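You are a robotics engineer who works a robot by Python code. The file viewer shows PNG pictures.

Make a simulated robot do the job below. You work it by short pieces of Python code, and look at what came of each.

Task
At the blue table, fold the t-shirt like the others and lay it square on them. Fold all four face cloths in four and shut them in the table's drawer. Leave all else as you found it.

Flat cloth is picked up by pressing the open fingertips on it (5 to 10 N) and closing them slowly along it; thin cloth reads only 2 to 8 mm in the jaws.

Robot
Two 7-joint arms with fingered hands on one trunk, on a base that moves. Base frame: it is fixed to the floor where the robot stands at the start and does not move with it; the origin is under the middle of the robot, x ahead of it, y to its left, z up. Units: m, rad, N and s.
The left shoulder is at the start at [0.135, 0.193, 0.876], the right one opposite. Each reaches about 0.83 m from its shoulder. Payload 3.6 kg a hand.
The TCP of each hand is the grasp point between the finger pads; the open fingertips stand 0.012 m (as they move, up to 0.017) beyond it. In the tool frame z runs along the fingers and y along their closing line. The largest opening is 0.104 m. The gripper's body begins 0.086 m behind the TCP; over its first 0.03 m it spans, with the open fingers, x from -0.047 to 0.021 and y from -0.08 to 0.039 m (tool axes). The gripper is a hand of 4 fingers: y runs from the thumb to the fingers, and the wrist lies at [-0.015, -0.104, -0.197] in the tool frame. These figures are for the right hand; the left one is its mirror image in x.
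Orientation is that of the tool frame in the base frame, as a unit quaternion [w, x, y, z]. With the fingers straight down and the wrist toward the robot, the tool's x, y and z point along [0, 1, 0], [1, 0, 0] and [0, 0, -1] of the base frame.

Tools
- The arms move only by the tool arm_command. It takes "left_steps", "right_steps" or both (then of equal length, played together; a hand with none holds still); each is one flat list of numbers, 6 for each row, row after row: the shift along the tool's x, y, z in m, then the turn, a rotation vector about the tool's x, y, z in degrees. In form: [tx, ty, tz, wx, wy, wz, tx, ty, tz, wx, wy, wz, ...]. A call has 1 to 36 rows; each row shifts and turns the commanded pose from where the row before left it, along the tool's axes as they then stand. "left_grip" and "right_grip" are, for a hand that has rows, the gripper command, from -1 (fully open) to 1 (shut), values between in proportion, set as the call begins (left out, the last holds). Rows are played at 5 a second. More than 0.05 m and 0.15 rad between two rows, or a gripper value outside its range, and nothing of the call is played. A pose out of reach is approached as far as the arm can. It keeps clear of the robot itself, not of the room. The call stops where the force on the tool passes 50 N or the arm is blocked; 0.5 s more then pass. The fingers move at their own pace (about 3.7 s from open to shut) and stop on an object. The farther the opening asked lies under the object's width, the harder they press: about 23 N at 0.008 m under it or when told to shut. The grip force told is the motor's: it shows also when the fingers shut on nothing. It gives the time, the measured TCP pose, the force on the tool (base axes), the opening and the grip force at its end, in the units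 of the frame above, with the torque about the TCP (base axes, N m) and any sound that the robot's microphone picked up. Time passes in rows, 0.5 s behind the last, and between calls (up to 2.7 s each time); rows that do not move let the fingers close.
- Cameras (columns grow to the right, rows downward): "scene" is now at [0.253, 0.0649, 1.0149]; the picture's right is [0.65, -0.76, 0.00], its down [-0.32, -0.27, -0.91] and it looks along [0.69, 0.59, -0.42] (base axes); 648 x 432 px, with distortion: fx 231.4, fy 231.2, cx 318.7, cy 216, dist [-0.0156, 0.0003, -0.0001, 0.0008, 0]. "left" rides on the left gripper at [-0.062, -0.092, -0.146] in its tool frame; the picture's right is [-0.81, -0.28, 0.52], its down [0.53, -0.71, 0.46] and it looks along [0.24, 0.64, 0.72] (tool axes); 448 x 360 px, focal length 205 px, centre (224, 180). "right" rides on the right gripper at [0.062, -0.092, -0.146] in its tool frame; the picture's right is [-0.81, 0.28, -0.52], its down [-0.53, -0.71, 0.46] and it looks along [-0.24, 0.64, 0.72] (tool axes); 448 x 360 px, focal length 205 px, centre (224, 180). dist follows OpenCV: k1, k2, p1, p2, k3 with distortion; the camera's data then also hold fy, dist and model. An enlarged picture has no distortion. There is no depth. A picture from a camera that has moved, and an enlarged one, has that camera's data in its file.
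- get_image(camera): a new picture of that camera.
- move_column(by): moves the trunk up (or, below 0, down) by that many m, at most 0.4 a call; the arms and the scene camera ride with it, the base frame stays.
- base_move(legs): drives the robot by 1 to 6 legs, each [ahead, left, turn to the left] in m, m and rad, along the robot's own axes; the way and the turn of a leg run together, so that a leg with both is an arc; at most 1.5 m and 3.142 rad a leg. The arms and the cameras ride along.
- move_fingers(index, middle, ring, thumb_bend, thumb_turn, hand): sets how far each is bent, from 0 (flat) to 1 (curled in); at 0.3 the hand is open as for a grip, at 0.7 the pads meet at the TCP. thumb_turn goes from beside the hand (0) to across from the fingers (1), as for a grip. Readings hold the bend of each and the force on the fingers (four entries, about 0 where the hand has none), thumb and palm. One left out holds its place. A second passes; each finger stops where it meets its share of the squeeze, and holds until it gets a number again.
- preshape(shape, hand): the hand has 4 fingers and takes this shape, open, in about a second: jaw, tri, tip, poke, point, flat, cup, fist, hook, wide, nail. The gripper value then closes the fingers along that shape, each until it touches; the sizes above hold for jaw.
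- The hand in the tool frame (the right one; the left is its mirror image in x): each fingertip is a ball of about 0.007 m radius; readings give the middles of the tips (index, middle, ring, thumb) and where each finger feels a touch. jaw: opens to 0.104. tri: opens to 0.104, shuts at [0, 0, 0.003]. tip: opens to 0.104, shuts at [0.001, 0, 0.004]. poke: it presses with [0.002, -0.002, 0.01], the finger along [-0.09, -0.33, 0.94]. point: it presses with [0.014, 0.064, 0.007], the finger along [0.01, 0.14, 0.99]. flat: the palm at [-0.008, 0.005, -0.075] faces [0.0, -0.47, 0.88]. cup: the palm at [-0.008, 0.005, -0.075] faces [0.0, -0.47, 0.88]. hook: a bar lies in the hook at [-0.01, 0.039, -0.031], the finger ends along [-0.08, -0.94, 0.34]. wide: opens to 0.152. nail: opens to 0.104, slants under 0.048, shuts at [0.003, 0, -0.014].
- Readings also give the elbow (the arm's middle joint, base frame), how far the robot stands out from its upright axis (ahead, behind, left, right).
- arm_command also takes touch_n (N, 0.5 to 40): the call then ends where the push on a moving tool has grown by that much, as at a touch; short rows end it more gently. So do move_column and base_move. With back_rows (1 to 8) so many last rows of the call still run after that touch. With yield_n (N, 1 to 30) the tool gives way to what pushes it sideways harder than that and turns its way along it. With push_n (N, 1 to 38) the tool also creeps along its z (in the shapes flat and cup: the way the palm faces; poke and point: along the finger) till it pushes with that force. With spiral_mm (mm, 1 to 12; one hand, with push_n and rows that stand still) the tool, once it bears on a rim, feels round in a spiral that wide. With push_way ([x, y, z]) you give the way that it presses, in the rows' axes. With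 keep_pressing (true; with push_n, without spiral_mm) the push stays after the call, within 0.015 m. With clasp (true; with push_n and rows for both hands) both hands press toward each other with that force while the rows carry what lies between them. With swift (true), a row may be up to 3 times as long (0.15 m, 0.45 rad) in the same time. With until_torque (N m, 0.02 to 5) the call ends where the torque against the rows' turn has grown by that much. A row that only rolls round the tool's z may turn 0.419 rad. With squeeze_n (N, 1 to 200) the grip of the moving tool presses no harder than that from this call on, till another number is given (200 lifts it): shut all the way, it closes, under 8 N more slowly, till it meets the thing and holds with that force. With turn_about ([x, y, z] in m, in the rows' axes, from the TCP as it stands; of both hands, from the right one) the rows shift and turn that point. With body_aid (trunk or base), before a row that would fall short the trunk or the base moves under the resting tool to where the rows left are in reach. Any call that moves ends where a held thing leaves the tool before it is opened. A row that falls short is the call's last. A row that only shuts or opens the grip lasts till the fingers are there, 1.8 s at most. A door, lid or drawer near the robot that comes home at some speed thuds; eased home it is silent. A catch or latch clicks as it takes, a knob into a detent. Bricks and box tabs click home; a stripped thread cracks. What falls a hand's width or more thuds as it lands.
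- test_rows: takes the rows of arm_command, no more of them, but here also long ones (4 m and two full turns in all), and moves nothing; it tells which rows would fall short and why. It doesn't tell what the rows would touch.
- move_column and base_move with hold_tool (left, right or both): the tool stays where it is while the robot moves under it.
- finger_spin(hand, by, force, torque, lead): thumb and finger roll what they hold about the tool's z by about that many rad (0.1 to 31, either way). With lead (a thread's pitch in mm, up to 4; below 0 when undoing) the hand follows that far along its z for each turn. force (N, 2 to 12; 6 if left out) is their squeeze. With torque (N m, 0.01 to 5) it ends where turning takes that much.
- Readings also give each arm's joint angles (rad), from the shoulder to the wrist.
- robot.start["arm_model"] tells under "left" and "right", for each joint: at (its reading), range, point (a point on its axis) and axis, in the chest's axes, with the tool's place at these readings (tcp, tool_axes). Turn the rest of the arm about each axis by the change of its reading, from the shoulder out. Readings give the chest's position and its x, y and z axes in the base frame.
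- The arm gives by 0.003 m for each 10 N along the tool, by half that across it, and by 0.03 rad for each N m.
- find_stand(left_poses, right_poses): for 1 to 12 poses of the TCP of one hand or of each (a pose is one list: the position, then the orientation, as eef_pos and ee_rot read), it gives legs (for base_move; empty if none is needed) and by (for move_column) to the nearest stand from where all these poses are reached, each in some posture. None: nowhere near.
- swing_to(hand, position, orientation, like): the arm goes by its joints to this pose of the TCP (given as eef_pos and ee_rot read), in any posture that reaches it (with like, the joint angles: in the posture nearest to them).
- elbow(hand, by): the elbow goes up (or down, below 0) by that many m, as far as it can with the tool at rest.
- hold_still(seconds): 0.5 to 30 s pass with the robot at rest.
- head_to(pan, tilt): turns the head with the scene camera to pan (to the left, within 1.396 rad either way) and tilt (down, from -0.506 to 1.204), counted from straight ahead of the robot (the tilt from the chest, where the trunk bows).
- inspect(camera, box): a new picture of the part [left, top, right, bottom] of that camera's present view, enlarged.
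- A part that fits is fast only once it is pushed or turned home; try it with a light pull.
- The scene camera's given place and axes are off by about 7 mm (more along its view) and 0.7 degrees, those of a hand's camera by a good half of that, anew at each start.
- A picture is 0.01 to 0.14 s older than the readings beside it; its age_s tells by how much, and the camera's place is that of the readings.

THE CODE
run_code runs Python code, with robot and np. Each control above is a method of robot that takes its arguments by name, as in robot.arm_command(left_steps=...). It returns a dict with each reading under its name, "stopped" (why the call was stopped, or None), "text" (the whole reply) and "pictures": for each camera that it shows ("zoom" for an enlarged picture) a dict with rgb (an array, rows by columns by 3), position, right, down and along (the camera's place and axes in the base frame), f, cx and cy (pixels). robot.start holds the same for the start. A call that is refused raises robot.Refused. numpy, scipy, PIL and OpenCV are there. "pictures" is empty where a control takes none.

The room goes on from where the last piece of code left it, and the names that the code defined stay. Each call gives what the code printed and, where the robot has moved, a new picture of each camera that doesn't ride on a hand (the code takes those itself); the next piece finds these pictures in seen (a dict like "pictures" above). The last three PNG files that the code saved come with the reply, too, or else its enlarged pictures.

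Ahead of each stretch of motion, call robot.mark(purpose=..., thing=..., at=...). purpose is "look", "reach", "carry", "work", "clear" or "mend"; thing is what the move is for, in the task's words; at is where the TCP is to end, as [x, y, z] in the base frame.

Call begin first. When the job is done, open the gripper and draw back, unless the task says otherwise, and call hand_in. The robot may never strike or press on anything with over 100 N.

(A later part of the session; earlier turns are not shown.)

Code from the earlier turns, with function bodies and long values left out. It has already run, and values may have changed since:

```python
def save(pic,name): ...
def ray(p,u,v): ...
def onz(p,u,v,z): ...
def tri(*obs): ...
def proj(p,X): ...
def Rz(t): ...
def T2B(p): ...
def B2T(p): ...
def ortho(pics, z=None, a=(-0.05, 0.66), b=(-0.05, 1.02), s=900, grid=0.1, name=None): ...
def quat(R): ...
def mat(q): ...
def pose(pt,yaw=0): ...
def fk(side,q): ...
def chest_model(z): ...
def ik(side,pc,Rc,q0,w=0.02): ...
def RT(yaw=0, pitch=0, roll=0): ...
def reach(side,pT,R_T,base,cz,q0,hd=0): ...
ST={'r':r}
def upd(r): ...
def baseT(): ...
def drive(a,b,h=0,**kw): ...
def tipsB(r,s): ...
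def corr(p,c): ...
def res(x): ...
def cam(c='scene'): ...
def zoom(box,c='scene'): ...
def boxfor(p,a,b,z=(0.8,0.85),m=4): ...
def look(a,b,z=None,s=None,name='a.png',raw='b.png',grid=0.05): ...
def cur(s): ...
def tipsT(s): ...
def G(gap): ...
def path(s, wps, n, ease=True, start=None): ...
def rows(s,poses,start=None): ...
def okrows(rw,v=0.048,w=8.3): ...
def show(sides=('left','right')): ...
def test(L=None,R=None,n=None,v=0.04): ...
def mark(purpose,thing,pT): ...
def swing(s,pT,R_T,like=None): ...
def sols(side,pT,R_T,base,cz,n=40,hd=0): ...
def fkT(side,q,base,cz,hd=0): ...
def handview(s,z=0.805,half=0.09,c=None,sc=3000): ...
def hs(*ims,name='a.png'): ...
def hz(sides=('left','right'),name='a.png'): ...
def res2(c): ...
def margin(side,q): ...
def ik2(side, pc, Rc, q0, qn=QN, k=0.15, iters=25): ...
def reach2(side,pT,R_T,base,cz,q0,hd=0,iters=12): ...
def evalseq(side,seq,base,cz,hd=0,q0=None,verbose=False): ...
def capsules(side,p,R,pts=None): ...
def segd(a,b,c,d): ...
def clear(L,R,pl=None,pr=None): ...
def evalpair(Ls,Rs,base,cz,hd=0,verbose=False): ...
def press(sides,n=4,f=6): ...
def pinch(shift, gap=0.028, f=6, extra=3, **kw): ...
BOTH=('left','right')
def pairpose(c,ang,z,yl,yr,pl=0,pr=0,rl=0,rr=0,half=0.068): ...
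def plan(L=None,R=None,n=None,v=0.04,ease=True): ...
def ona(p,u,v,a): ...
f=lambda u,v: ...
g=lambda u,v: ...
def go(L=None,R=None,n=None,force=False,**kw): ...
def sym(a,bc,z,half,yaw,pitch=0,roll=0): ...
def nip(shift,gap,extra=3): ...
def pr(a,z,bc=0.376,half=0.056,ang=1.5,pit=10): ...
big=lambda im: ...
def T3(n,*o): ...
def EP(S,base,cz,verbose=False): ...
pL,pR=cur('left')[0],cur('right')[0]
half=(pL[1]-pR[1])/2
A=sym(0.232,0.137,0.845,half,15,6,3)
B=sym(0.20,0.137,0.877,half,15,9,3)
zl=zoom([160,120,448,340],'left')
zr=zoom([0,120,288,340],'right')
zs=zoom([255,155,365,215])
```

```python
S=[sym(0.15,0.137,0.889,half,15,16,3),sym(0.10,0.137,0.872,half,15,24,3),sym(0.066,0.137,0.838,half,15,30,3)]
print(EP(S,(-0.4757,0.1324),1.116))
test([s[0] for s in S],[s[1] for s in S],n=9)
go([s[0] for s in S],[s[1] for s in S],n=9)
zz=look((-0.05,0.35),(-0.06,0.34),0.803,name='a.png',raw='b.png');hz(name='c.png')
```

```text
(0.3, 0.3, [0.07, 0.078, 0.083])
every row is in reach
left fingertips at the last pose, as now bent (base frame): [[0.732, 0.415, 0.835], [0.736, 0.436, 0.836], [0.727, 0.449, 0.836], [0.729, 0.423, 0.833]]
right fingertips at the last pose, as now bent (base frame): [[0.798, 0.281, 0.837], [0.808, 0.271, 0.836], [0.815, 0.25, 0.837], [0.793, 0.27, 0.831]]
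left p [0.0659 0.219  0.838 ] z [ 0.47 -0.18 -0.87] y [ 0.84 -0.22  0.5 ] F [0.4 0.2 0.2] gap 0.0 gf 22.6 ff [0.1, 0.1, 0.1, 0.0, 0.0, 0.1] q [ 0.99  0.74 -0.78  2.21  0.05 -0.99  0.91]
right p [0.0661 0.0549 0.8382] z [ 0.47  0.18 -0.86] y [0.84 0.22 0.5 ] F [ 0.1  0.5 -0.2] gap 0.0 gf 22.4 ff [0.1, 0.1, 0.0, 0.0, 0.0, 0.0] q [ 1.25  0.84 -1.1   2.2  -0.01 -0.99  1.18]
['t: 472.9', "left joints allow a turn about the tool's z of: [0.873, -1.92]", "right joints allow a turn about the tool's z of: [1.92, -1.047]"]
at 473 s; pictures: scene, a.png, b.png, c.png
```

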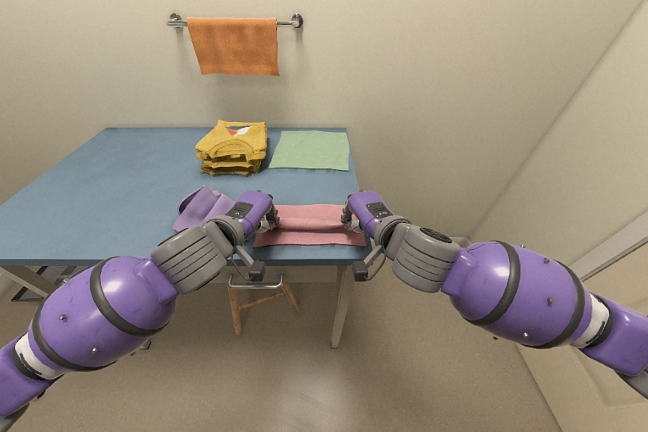

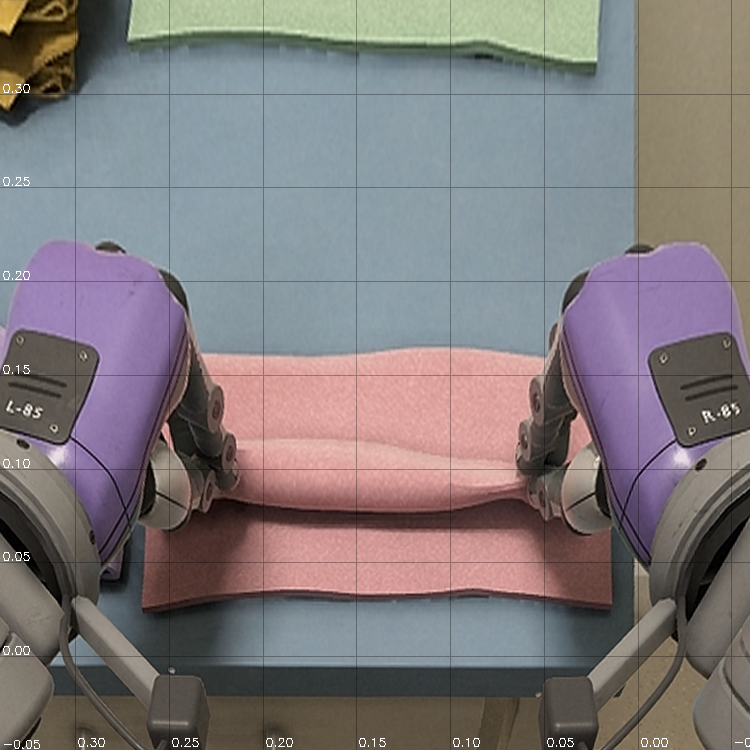

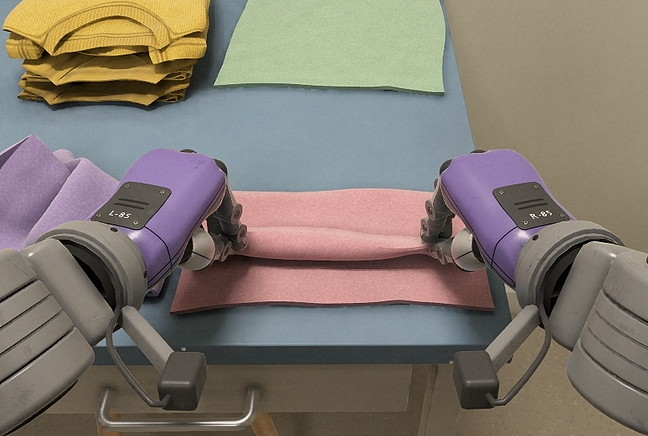

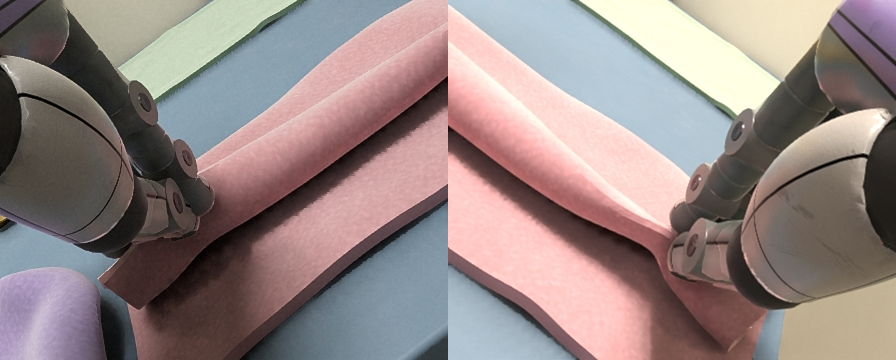

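```python
S=[sym(0.052,0.137,0.834,half,15,22,3),sym(0.025,0.137,0.831,half,15,10,3),sym(0.0,0.137,0.834,half,15,3,3),sym(-0.008,0.137,0.86,half+0.005,15,0,3)]
print(EP(S,(-0.4757,0.1324),1.116))
go([s[0] for s in S],[s[1] for s in S],n=10,lg=G(0.03),rg=G(0.03),ease=False)
zz=look((-0.05,0.35),(-0.06,0.34),0.81,name='a.png',raw='b.png');hz(name='c.png')
```

```text
(0.21, 0.21, [0.076, 0.064, 0.055, 0.061])
left p [-0.008   0.2246  0.8601] z [-0.01 -0.05 -1.  ] y [ 0.97 -0.26  0.  ] F [ 0.5 -0.1  0. ] gap 0.0301 gf 0.0 ff [0.0, 0.0, 0.0, 0.0, 0.1, 0.0] q [ 1.28  0.71 -0.78  2.29  0.67 -1.61  0.85]
right p [-0.0068  0.0507  0.8599] z [-0.02  0.05 -1.  ] y [ 0.97  0.26 -0.  ] F [0.3 0.3 0. ] gap 0.031 gf 0.0 ff [0.0, 0.1, 0.0, 0.0, 0.0, 0.1] q [ 1.52  0.79 -1.07  2.28  0.74 -1.49  1.03]
['t: 476.0', "left joints allow a turn about the tool's z of: [4.014, -0.524]", "right joints allow a turn about the tool's z of: [1.745, -4.014]"]
at 476 s; pictures: scene, a.png, b.png, c.png
```

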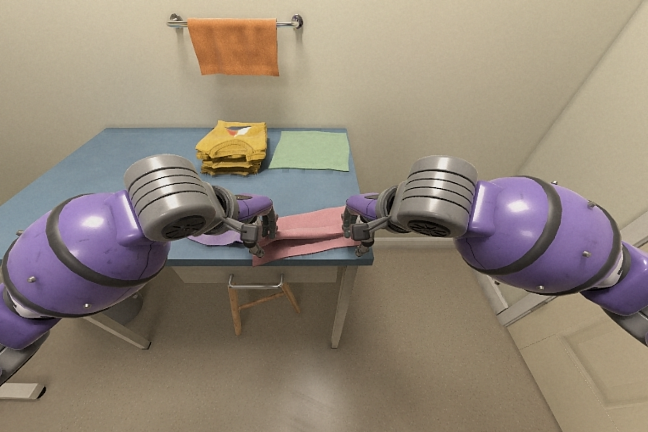

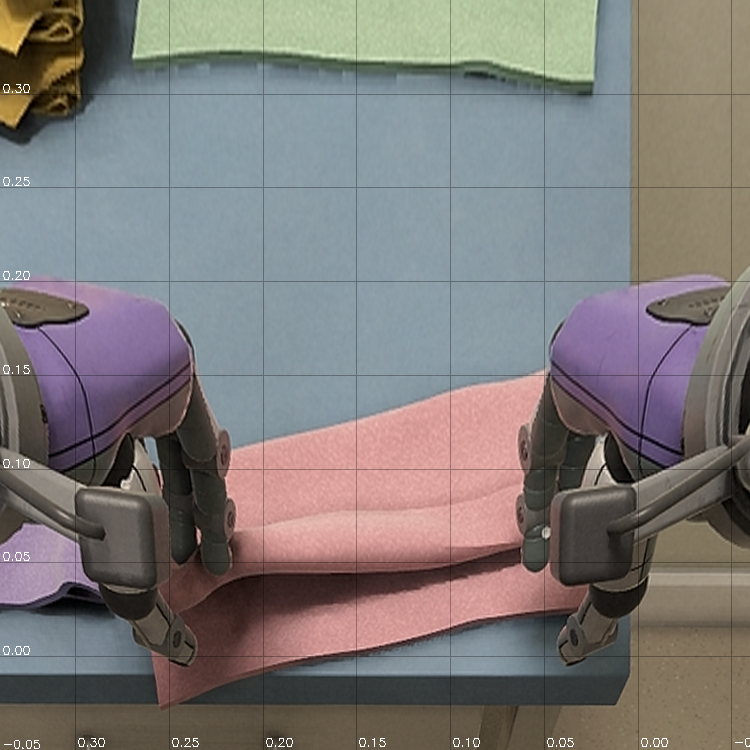

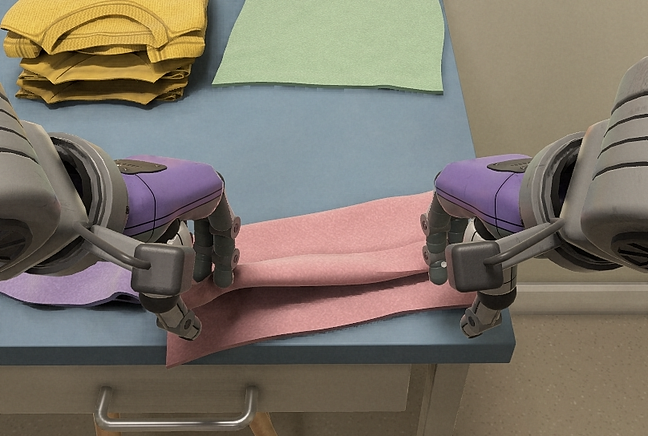

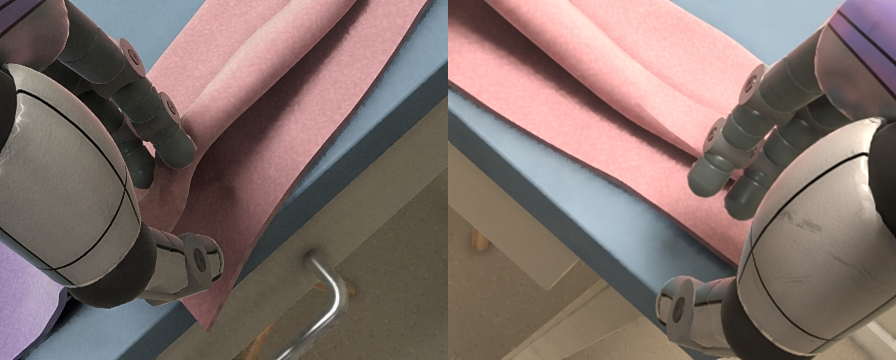

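```python
zl=zoom([170,150,330,320],'left');zr=zoom([0,130,200,320],'right')
hs(big(zl['rgb']),big(zr['rgb']),name='a.png')
zs=zoom([235,195,330,275]);save(zs,'b.png')
pl=cam('left');pr_=cam('right');hs(big(pl['rgb']),big(pr_['rgb']),name='c.png')
print(tipsT('left').round(3),tipsT('right').round(3))
```

```text
[[ 0.01   0.213  0.857]
 [ 0.016  0.23   0.855]
 [ 0.02   0.246  0.859]
 [-0.031  0.23   0.857]] [[ 0.013  0.063  0.856]
 [ 0.018  0.046  0.856]
 [ 0.023  0.03   0.859]
 [-0.029  0.045  0.857]]
at 476 s; pictures: a.png, b.png, c.png
```

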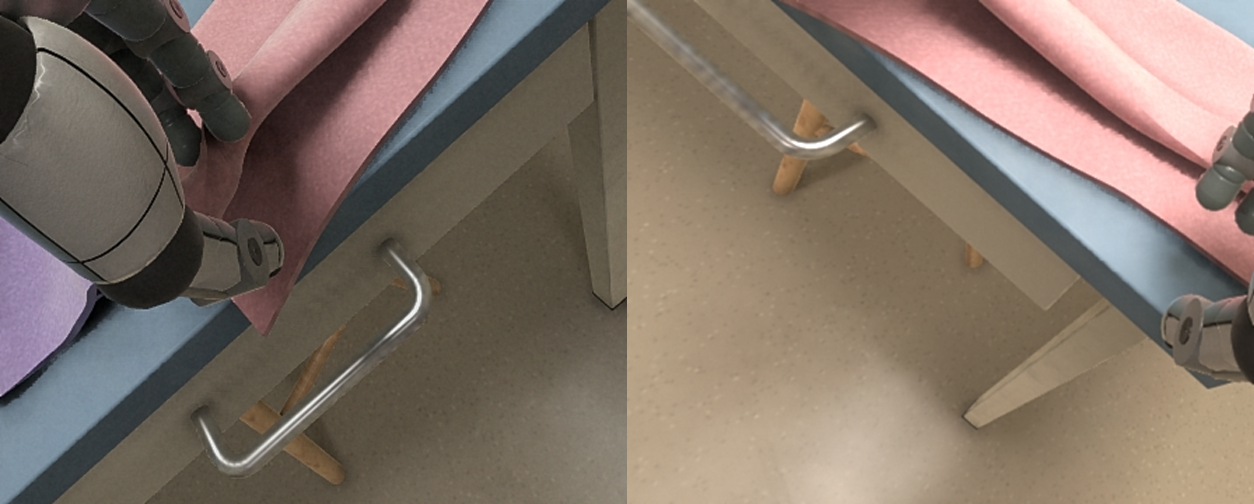

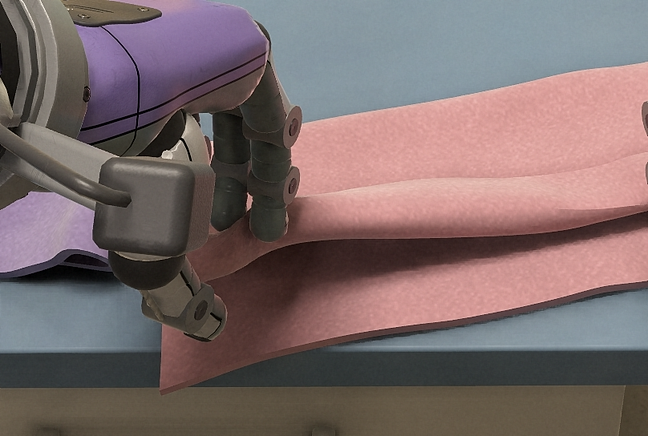

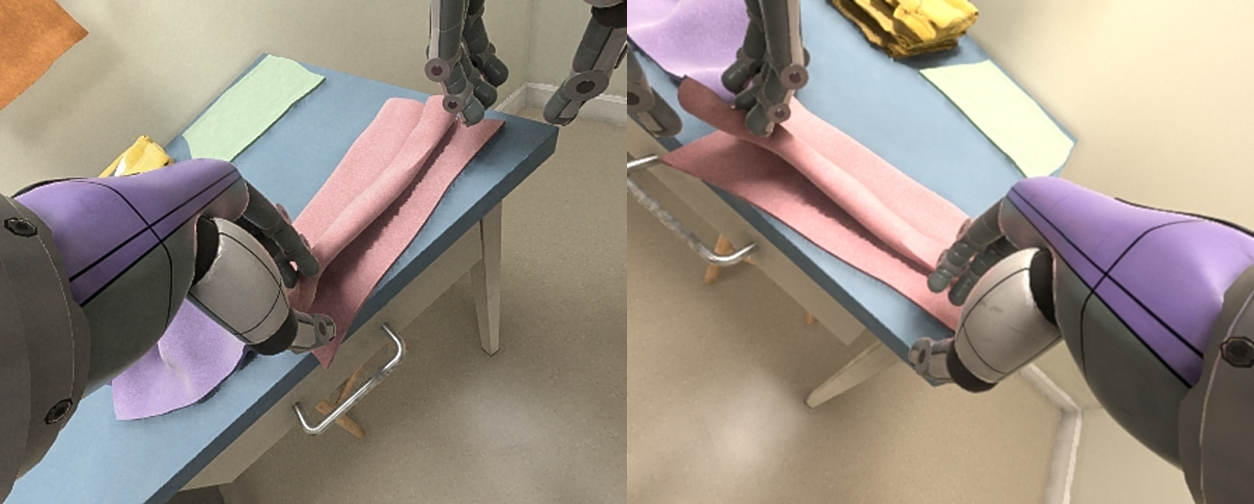

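```python
PD2=cam('left');PD2z=zl;PD2r=zr
mark('mend','pink face cloth',(0.02,0.225,0.865))
go([((0.005,0.2246,0.862),RT(-15,0,-3))],None,n=5,lg=G(0.065))
zs=zoom([235,195,330,275]);save(zs,'b.png')
pl=cam('left');pr_=cam('right');hs(big(pl['rgb']),big(pr_['rgb']),name='c.png')
```

```text
left p [0.0051 0.2249 0.8622] z [-0.01 -0.05 -1.  ] y [ 0.97 -0.26  0.  ] F [0.1 0.1 0. ] gap 0.0657 gf 0.1 ff [0.0, 0.1, 0.0, 0.0, 0.0, 0.1] q [ 1.3   0.69 -0.78  2.24  0.68 -1.6   0.83]
['t: 477.9', "left joints allow a turn about the tool's z of: [3.84, -1.92]"]
at 478 s; pictures: scene, b.png, c.png
```

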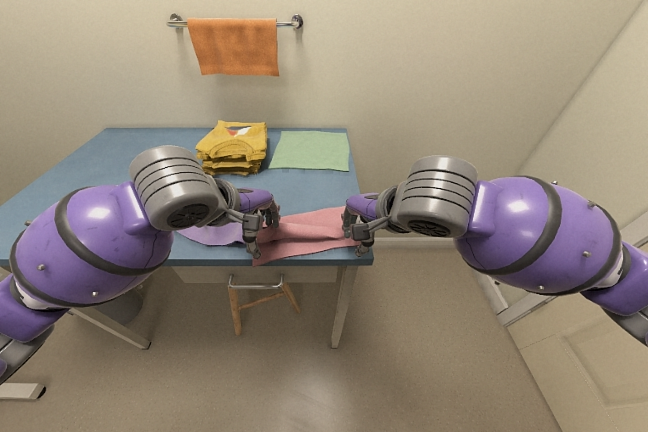

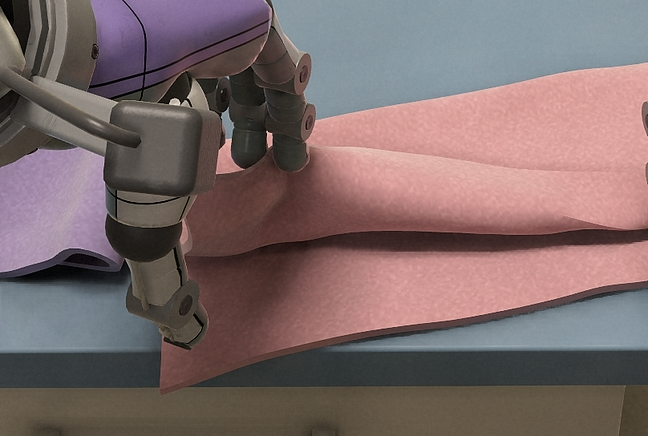

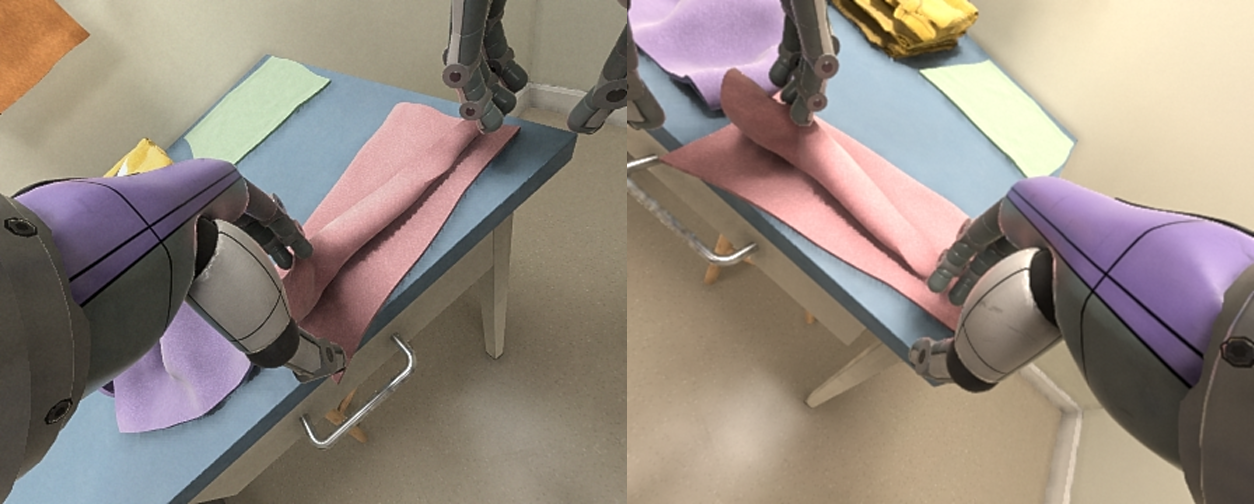

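```python
zl=zoom([175,140,255,220],'left');zr=zoom([60,25,160,115],'right')
hs(big(zl['rgb']),big(zr['rgb']),name='a.png')
zs=zoom([255,205,295,240]);save(zs,'b.png')
```

```text
at 478 s; pictures: a.png, b.png
```

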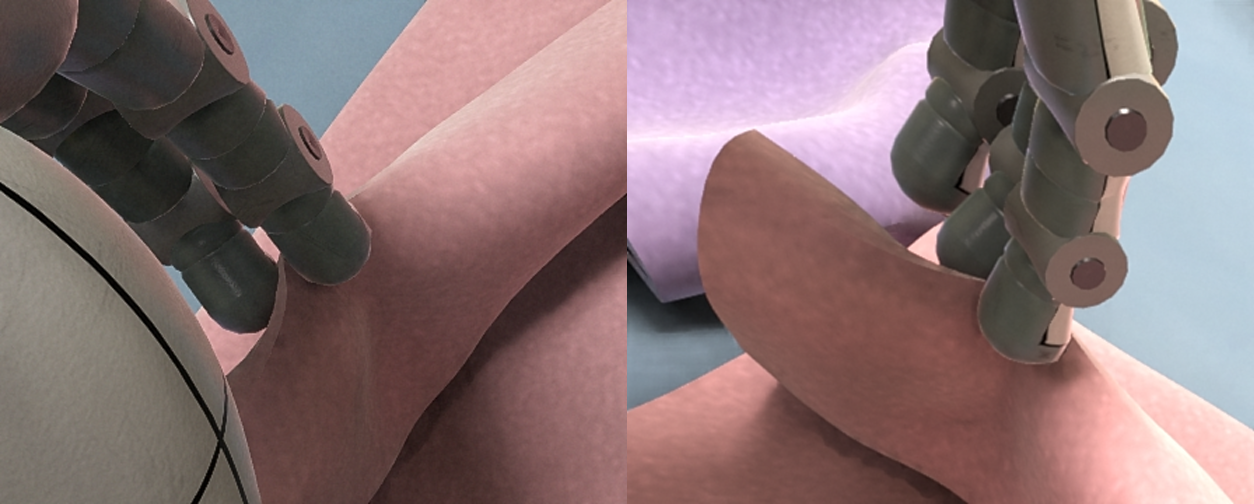

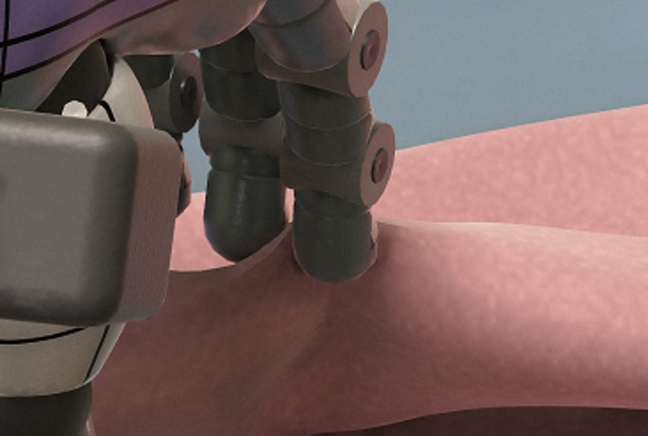

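```python
print(ST['r']['left_bend'])
r=upd(robot.move_fingers(index=0.6,middle=0.3,ring=0.3,hand='left'))
show(['left'])
zs=zoom([235,195,330,275]);save(zs,'b.png')
pl=cam('left');pr_=cam('right');hs(big(pl['rgb']),big(pr_['rgb']),name='c.png')
```

```text
[0.44, 0.45, 0.45, 0.45, 0.99]
left p [0.005  0.225  0.8621] z [-0.02 -0.05 -1.  ] y [ 0.97 -0.26 -0.  ] F [-0.   0.2  0.2] gap 0.0462 gf 0.1 ff [0.0, 0.1, 0.1, 0.0, 0.0, 0.0] q [ 1.3   0.69 -0.78  2.25  0.68 -1.6   0.83]
['t: 479.5']
at 480 s; pictures: scene, b.png, c.png
```

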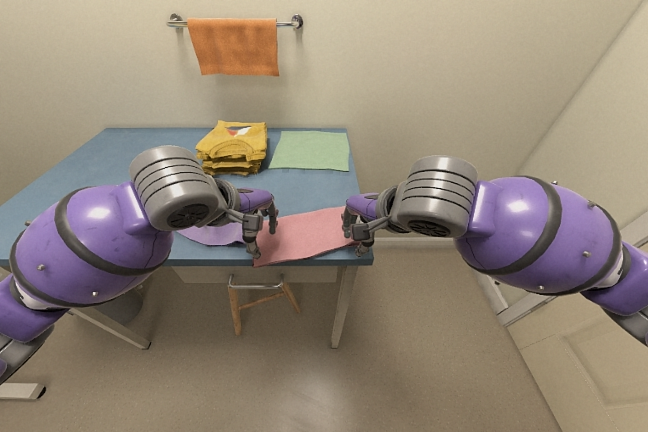

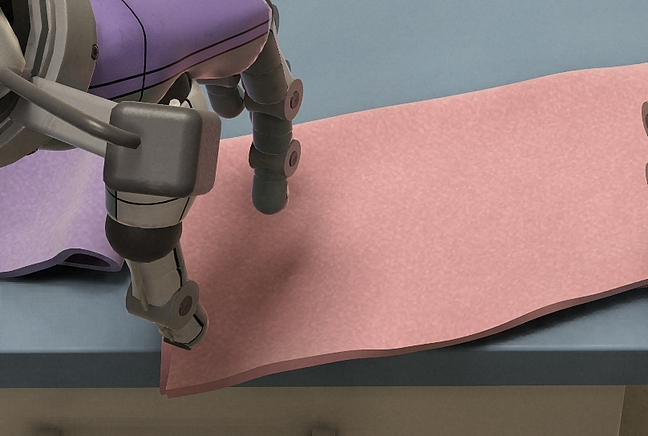

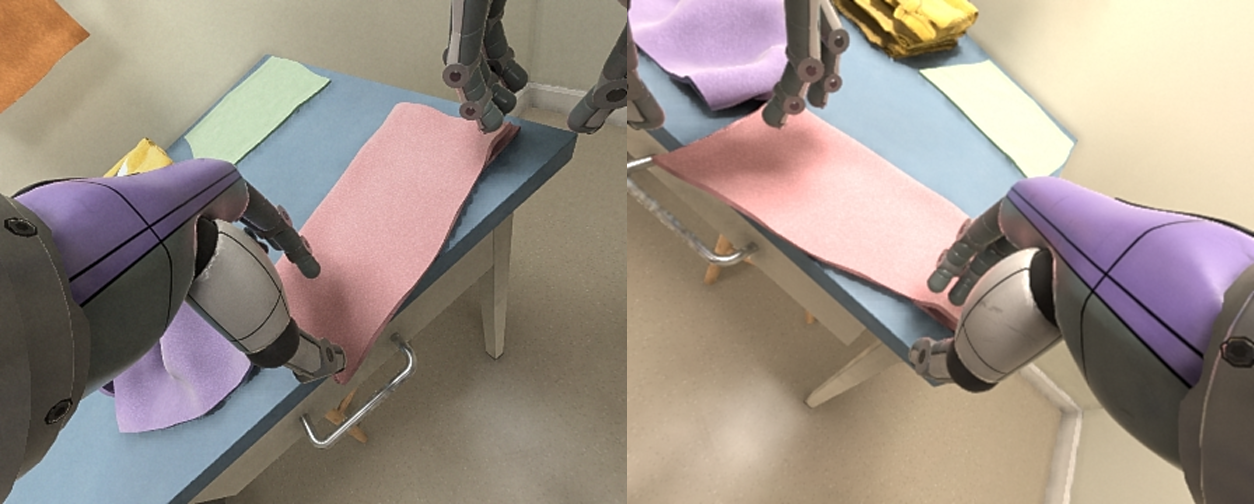

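```python
p=cam()
o1=ortho([pl],z=0.81,a=(-0.06,0.2),b=(-0.03,0.32),s=1700,grid=0.05)
o2=ortho([pr_],z=0.81,a=(-0.06,0.2),b=(-0.03,0.32),s=1700,grid=0.05)
hs(o1,o2,name='a.png')
zz=look((-0.06,0.2),(-0.03,0.32),0.81,name='b.png',raw=None)
```

```text
at 480 s; pictures: a.png, b.png
```

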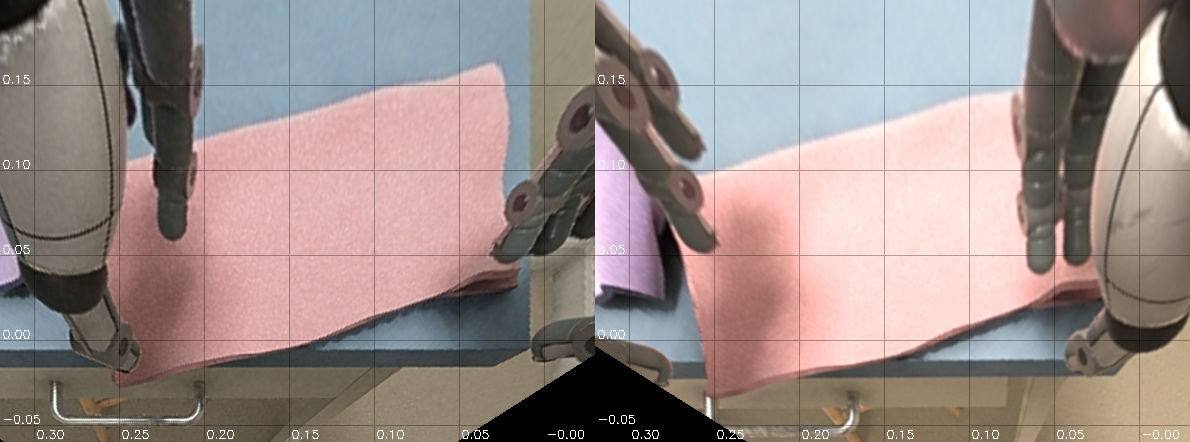

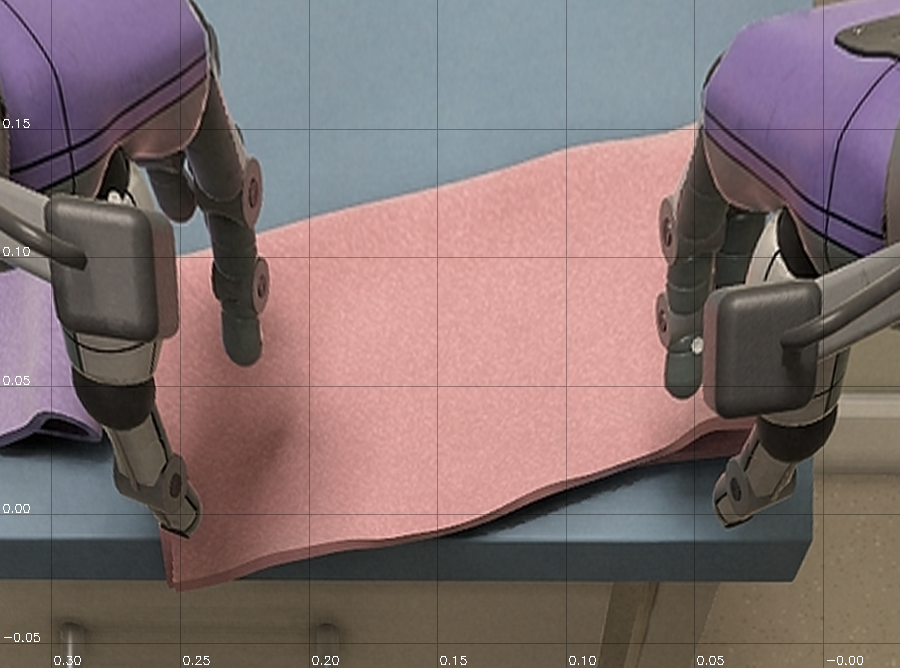

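```python
b0=tuple(baseT()[:2]);cz=1.116
seq=[((0.042,0.235,0.87),RT(-77,8,-3)),((0.042,0.235,0.82),RT(-77,8,-3)),((0.064,0.145,0.895),RT(-77,-12,-3)),((0.082,0.067,0.845),RT(-77,-35,-3)),((0.09,0.03,0.88),RT(-77,-30,-3))]
print(evalseq('left',[(np.array(p),R) for p,R in seq],b0,cz,q0=ST['r']['left_joint angles'],verbose=True)[0])
Rp=((0.06,-0.15,0.95),RT(15,5,3))
print([round(clear((np.array(p),R),(np.array(Rp[0]),Rp[1])),3) for p,R in seq])
test([(s[0],s[1]) for s in seq],None,n=30)
```

```text
left [0.04 0.24 0.87] m 0.79 [ 1.69  0.89 -1.18  1.72  1.83 -1.05 -0.67] el [-0.19  0.55  1.03] wr [0.04 0.37 1.05]
   left [0.04 0.24 0.82] m 0.83 [ 1.7   0.89 -1.34  1.68  1.86 -0.91 -0.77] el [-0.19  0.55  1.02] wr [0.04 0.37 1.  ]
   left [0.06 0.14 0.9 ] m 0.71 [ 1.99  0.46 -1.38  1.49  1.64 -1.3  -0.32] el [-0.1   0.44  1.08] wr [0.07 0.21 1.11]
   left [0.08 0.07 0.84] m 0.27 [ 1.98 -0.13 -1.47  0.78  1.45 -1.55 -0.41] el [-0.09  0.25  1.07] wr [0.11 0.05 1.07]
   left [0.09 0.03 0.88] m 0.17 [ 2.04 -0.23 -1.4   0.63  1.48 -1.54 -0.46] el [-0.1   0.23  1.09] wr [0.12 0.03 1.1 ]
0.1718902101728596
[np.float64(0.327), np.float64(0.332), np.float64(0.214), np.float64(0.122), np.float64(0.087)]
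every row is in reach
left fingertips at the last pose, as now bent (base frame): [[0.833, 0.241, 0.866], [0.866, 0.224, 0.846], [0.881, 0.232, 0.848], [0.807, 0.287, 0.897]]
at 480 s; pictures: scene
```

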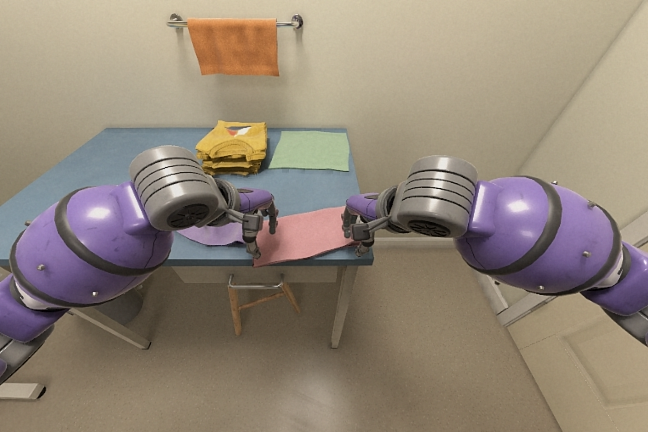

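```python
mark('reach','pink face cloth',(0.042,0.235,0.82))
Lw=[((0.03,0.23,0.872),RT(-58,5,-3)),((0.042,0.235,0.85),RT(-75,6,-3)),((0.042,0.235,0.828),RT(-77,6,-3))]
Rw=[((0.01,0.02,0.90),RT(15,2,3)),((0.08,-0.11,0.96),RT(15,5,3))]
go(Lw,Rw,n=13,lg=G(0.03))
o=handview('left',0.81,0.07,sc=4000);save({'rgb':o},'a.png')
zz=look((-0.06,0.2),(-0.03,0.32),0.81,name='b.png',raw=None)
```

```text
left p [0.0418 0.2347 0.8281] z [-0.03 -0.11 -0.99] y [ 0.23 -0.97  0.1 ] F [0.2 0.  0.3] gap 0.029 gf 0.2 ff [0.0, 0.1, 0.0, 0.0, 0.1, 0.0] q [ 1.36  0.7  -0.74  1.68  1.52 -1.3  -0.67]
right p [ 0.0799 -0.1105  0.9604] z [ 0.07  0.07 -0.99] y [0.96 0.26 0.09] F [-0.3  0.8 -0.3] gap 0.031 gf 0.1 ff [0.1, 0.1, 0.1, 0.1, 0.0, 0.0] q [ 1.64  1.11 -0.82  1.96  1.19 -1.25  0.49]
['t: 482.5', "left joints allow a turn about the tool's z of: [2.443, -1.92]", "right joints allow a turn about the tool's z of: [2.967, -3.142]"]
at 482 s; pictures: scene, a.png, b.png
```

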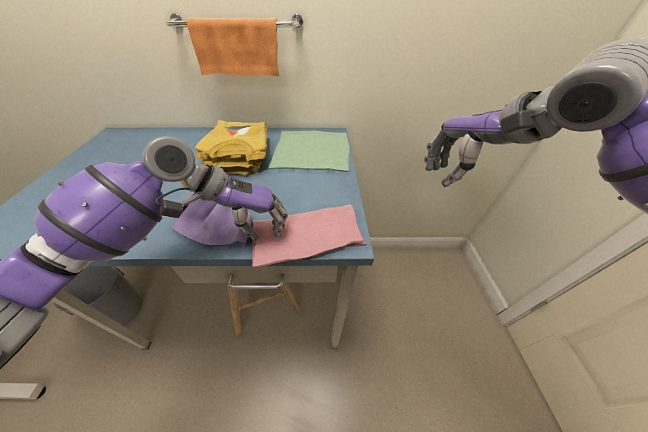

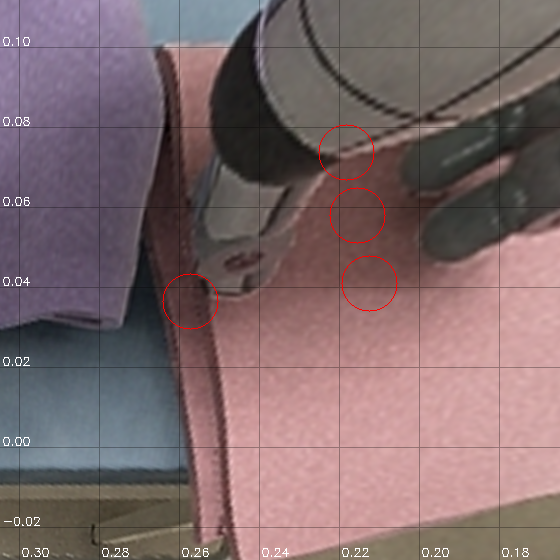

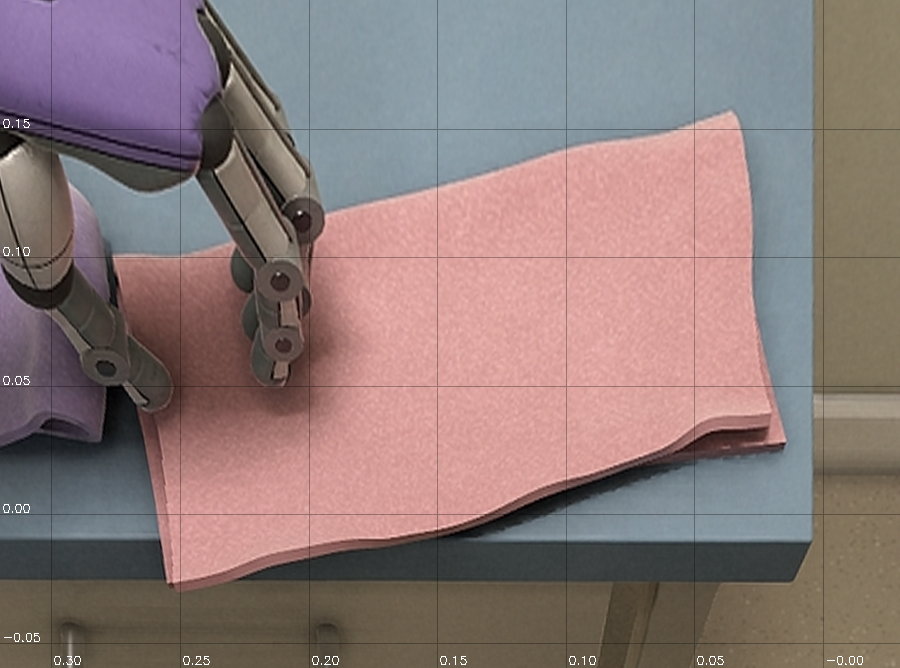

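```python
R0=RT(-77,6,-3)
go([((0.043,0.231,0.823),R0)],None,n=1,quiet=True)
press(['left'],6,8)
pinch({'left':1},gap=0.03,f=8)
p0=cur('left')[0]
mark('work','pink face cloth',(0.082,0.067,0.845))
go([((0.049,0.208,0.85),RT(-77,2,-3)),((0.055,0.18,0.882),RT(-77,-5,-3))],None,n=5)
zz=look((-0.06,0.2),(-0.03,0.32),0.81,name='a.png',raw='b.png');hz(name='c.png')
```

```text
left p [0.0436 0.2304 0.8181] z [-0.03 -0.11 -0.99] y [ 0.22 -0.97  0.1 ] F [-0.   1.7  7.8] gap 0.0299 gf 0.1 ff [0.1, 0.1, 0.0, 0.0, 0.0, 0.1] q [ 1.35  0.68 -0.75  1.66  1.5  -1.29 -0.69]
['t: 484.4', "left joints allow a turn about the tool's z of: [2.443, -3.316]"]
left p [0.0469 0.2155 0.8179] z [-0.02 -0.11 -0.99] y [ 0.22 -0.97  0.1 ] F [-1.2  1.4  7.8] gap 0.0 gf 22.9 ff [0.0, 0.0, 0.0, 0.0, 0.1, 0.0] q [ 1.36  0.65 -0.76  1.65  1.48 -1.28 -0.67]
['t: 486.6', "left joints allow a turn about the tool's z of: [2.443, -1.92]"]
left p [0.0552 0.1804 0.8783] z [-0.08  0.07 -0.99] y [ 0.23 -0.97 -0.09] F [0.3 0.2 0.1] gap 0.0 gf 23.4 ff [0.0, 0.1, 0.1, 0.1, 0.1, 0.0] q [ 1.61  0.5  -0.86  1.6   1.39 -1.5  -0.42]
['t: 488.6', "left joints allow a turn about the tool's z of: [1.745, -3.491]"]
at 489 s; pictures: scene, a.png, b.png, c.png
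```

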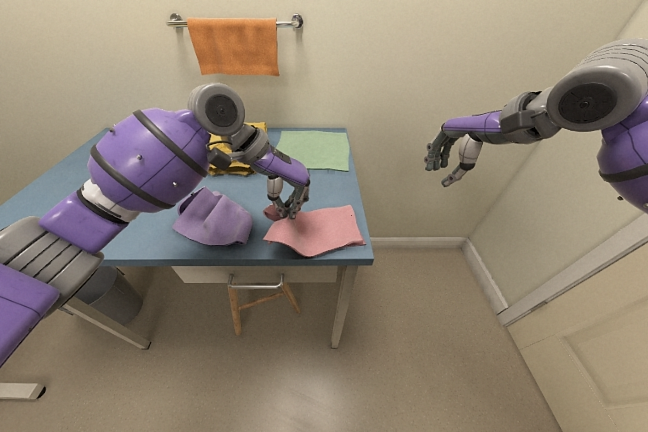

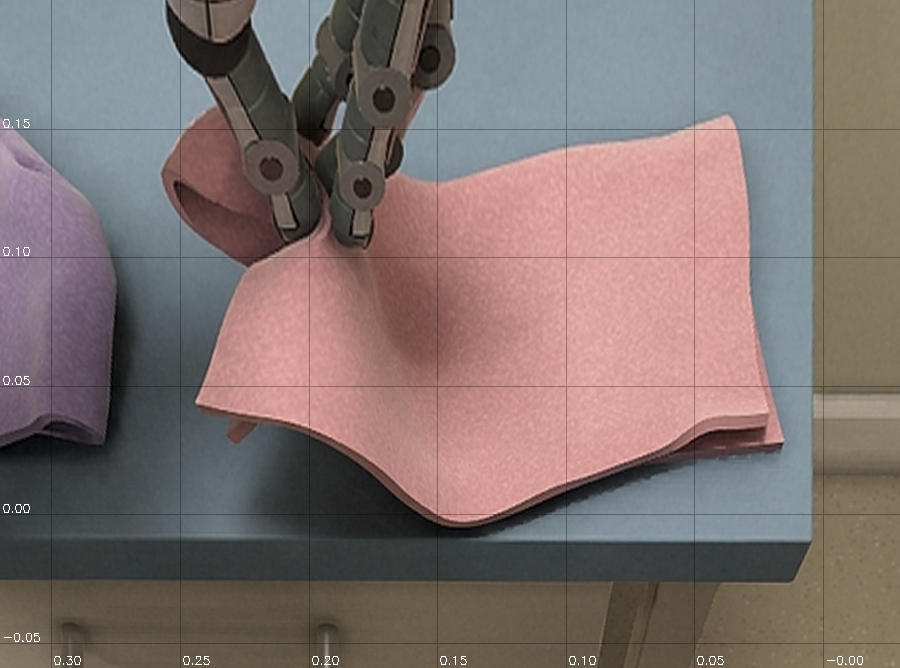

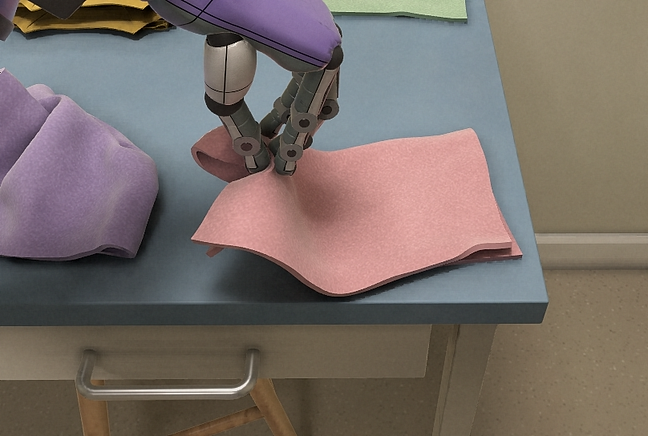

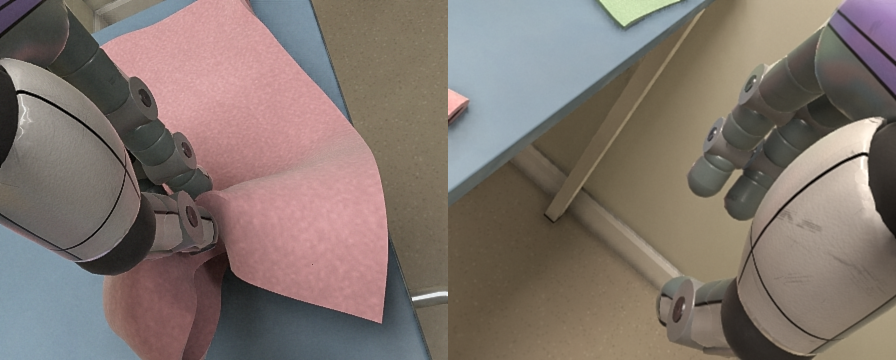

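```python
go([((0.064,0.14,0.897),RT(-77,-16,-3)),((0.075,0.095,0.884),RT(-77,-28,-3)),((0.082,0.067,0.853),RT(-77,-38,-3))],None,n=10)
zz=look((-0.06,0.2),(-0.03,0.32),0.81,name='a.png',raw='b.png')
pl=cam('left');pr_=cam('right');hs(big(pl['rgb']),big(pr_['rgb']),name='c.png')
```

```text
left p [0.0817 0.0665 0.8532] z [-0.19  0.59 -0.79] y [ 0.18 -0.77 -0.62] F [0.3 0.2 0. ] gap 0.0 gf 23.3 ff [0.0, 0.0, 0.0, 0.0, 0.0, 0.1] q [ 1.99 -0.22 -1.35  0.64  1.31 -1.64 -0.47]
['t: 491.0', "left joints allow a turn about the tool's z of: [0.175, -1.571]"]
at 491 s; pictures: scene, a.png, b.png, c.png
```

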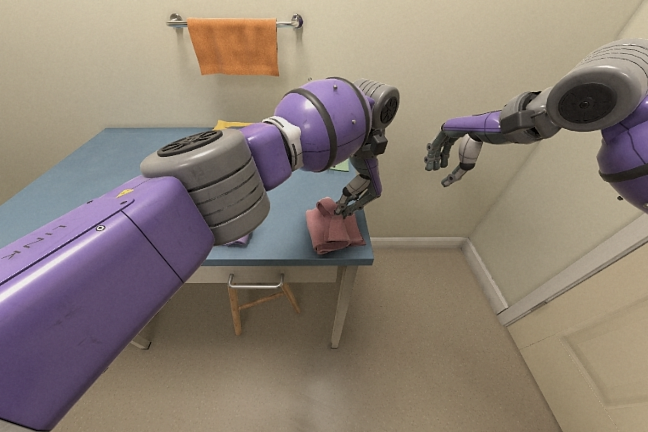

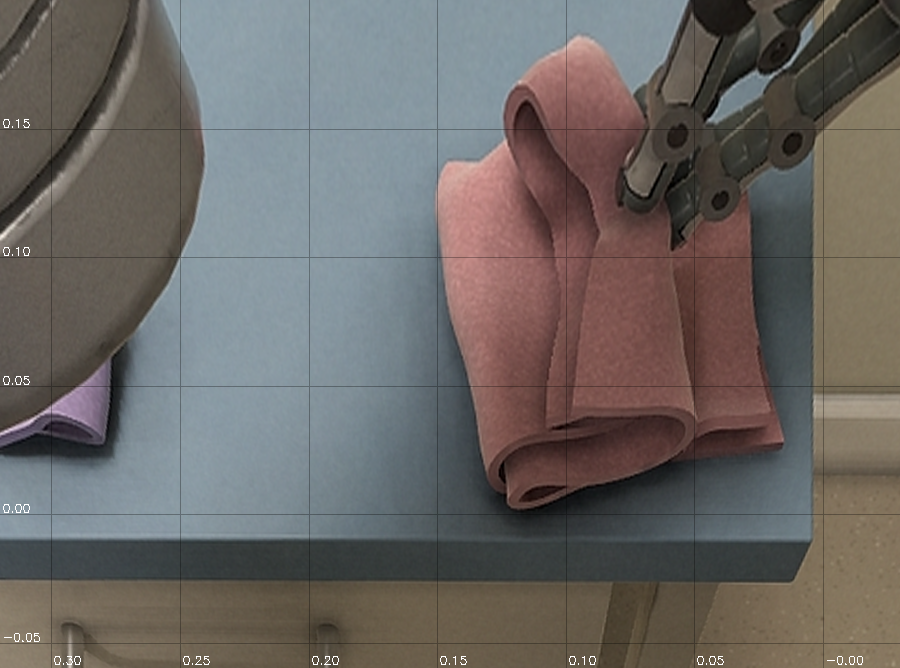

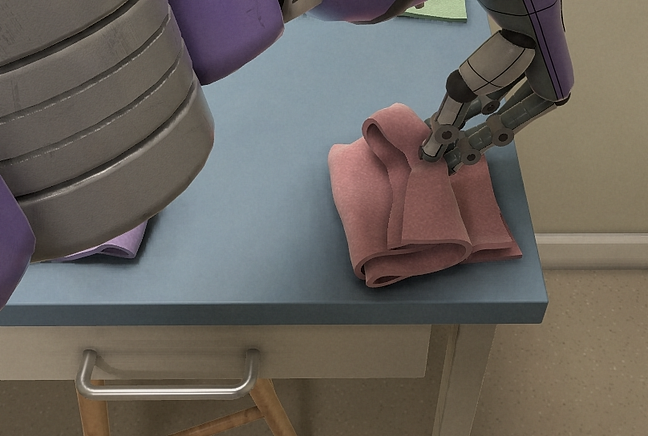

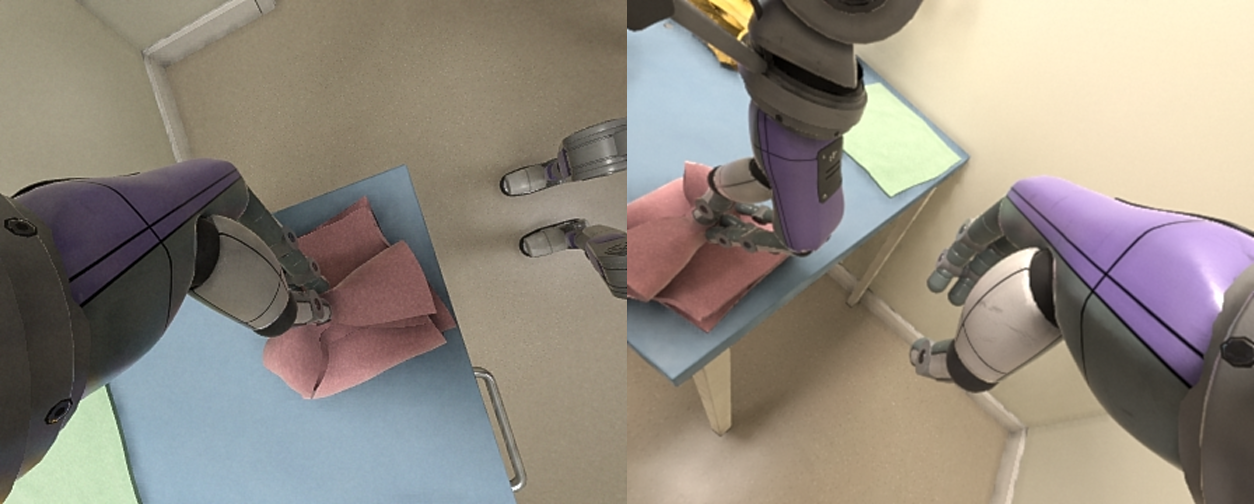

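```python
mark('clear','pink face cloth',(0.10,0.02,0.90))
go([((0.085,0.053,0.851),RT(-77,-30,-3)),((0.091,0.028,0.849),RT(-77,-20,-3)),((0.096,0.006,0.853),RT(-77,-14,-3)),((0.10,0.0,0.885),RT(-72,-8,-3))],None,n=10,lg=G(0.035),ease=False)
zz=look((-0.06,0.2),(-0.06,0.29),0.82,name='a.png',raw='b.png')
pl=cam('left');pr_=cam('right');hs(big(pl['rgb']),big(pr_['rgb']),name='c.png')
```

```text
left p [ 0.0993 -0.      0.8853] z [-0.09  0.12 -0.99] y [ 0.31 -0.94 -0.14] F [ 0.3 -0.   0.2] gap 0.0362 gf 0.1 ff [0.0, 0.0, 0.1, 0.0, 0.0, 0.1] q [ 2.02  0.02 -1.41  1.02  1.58 -1.17 -0.28]
['t: 493.4', "left joints allow a turn about the tool's z of: [0.349, -1.745]"]
at 493 s; pictures: scene, a.png, b.png, c.png
```

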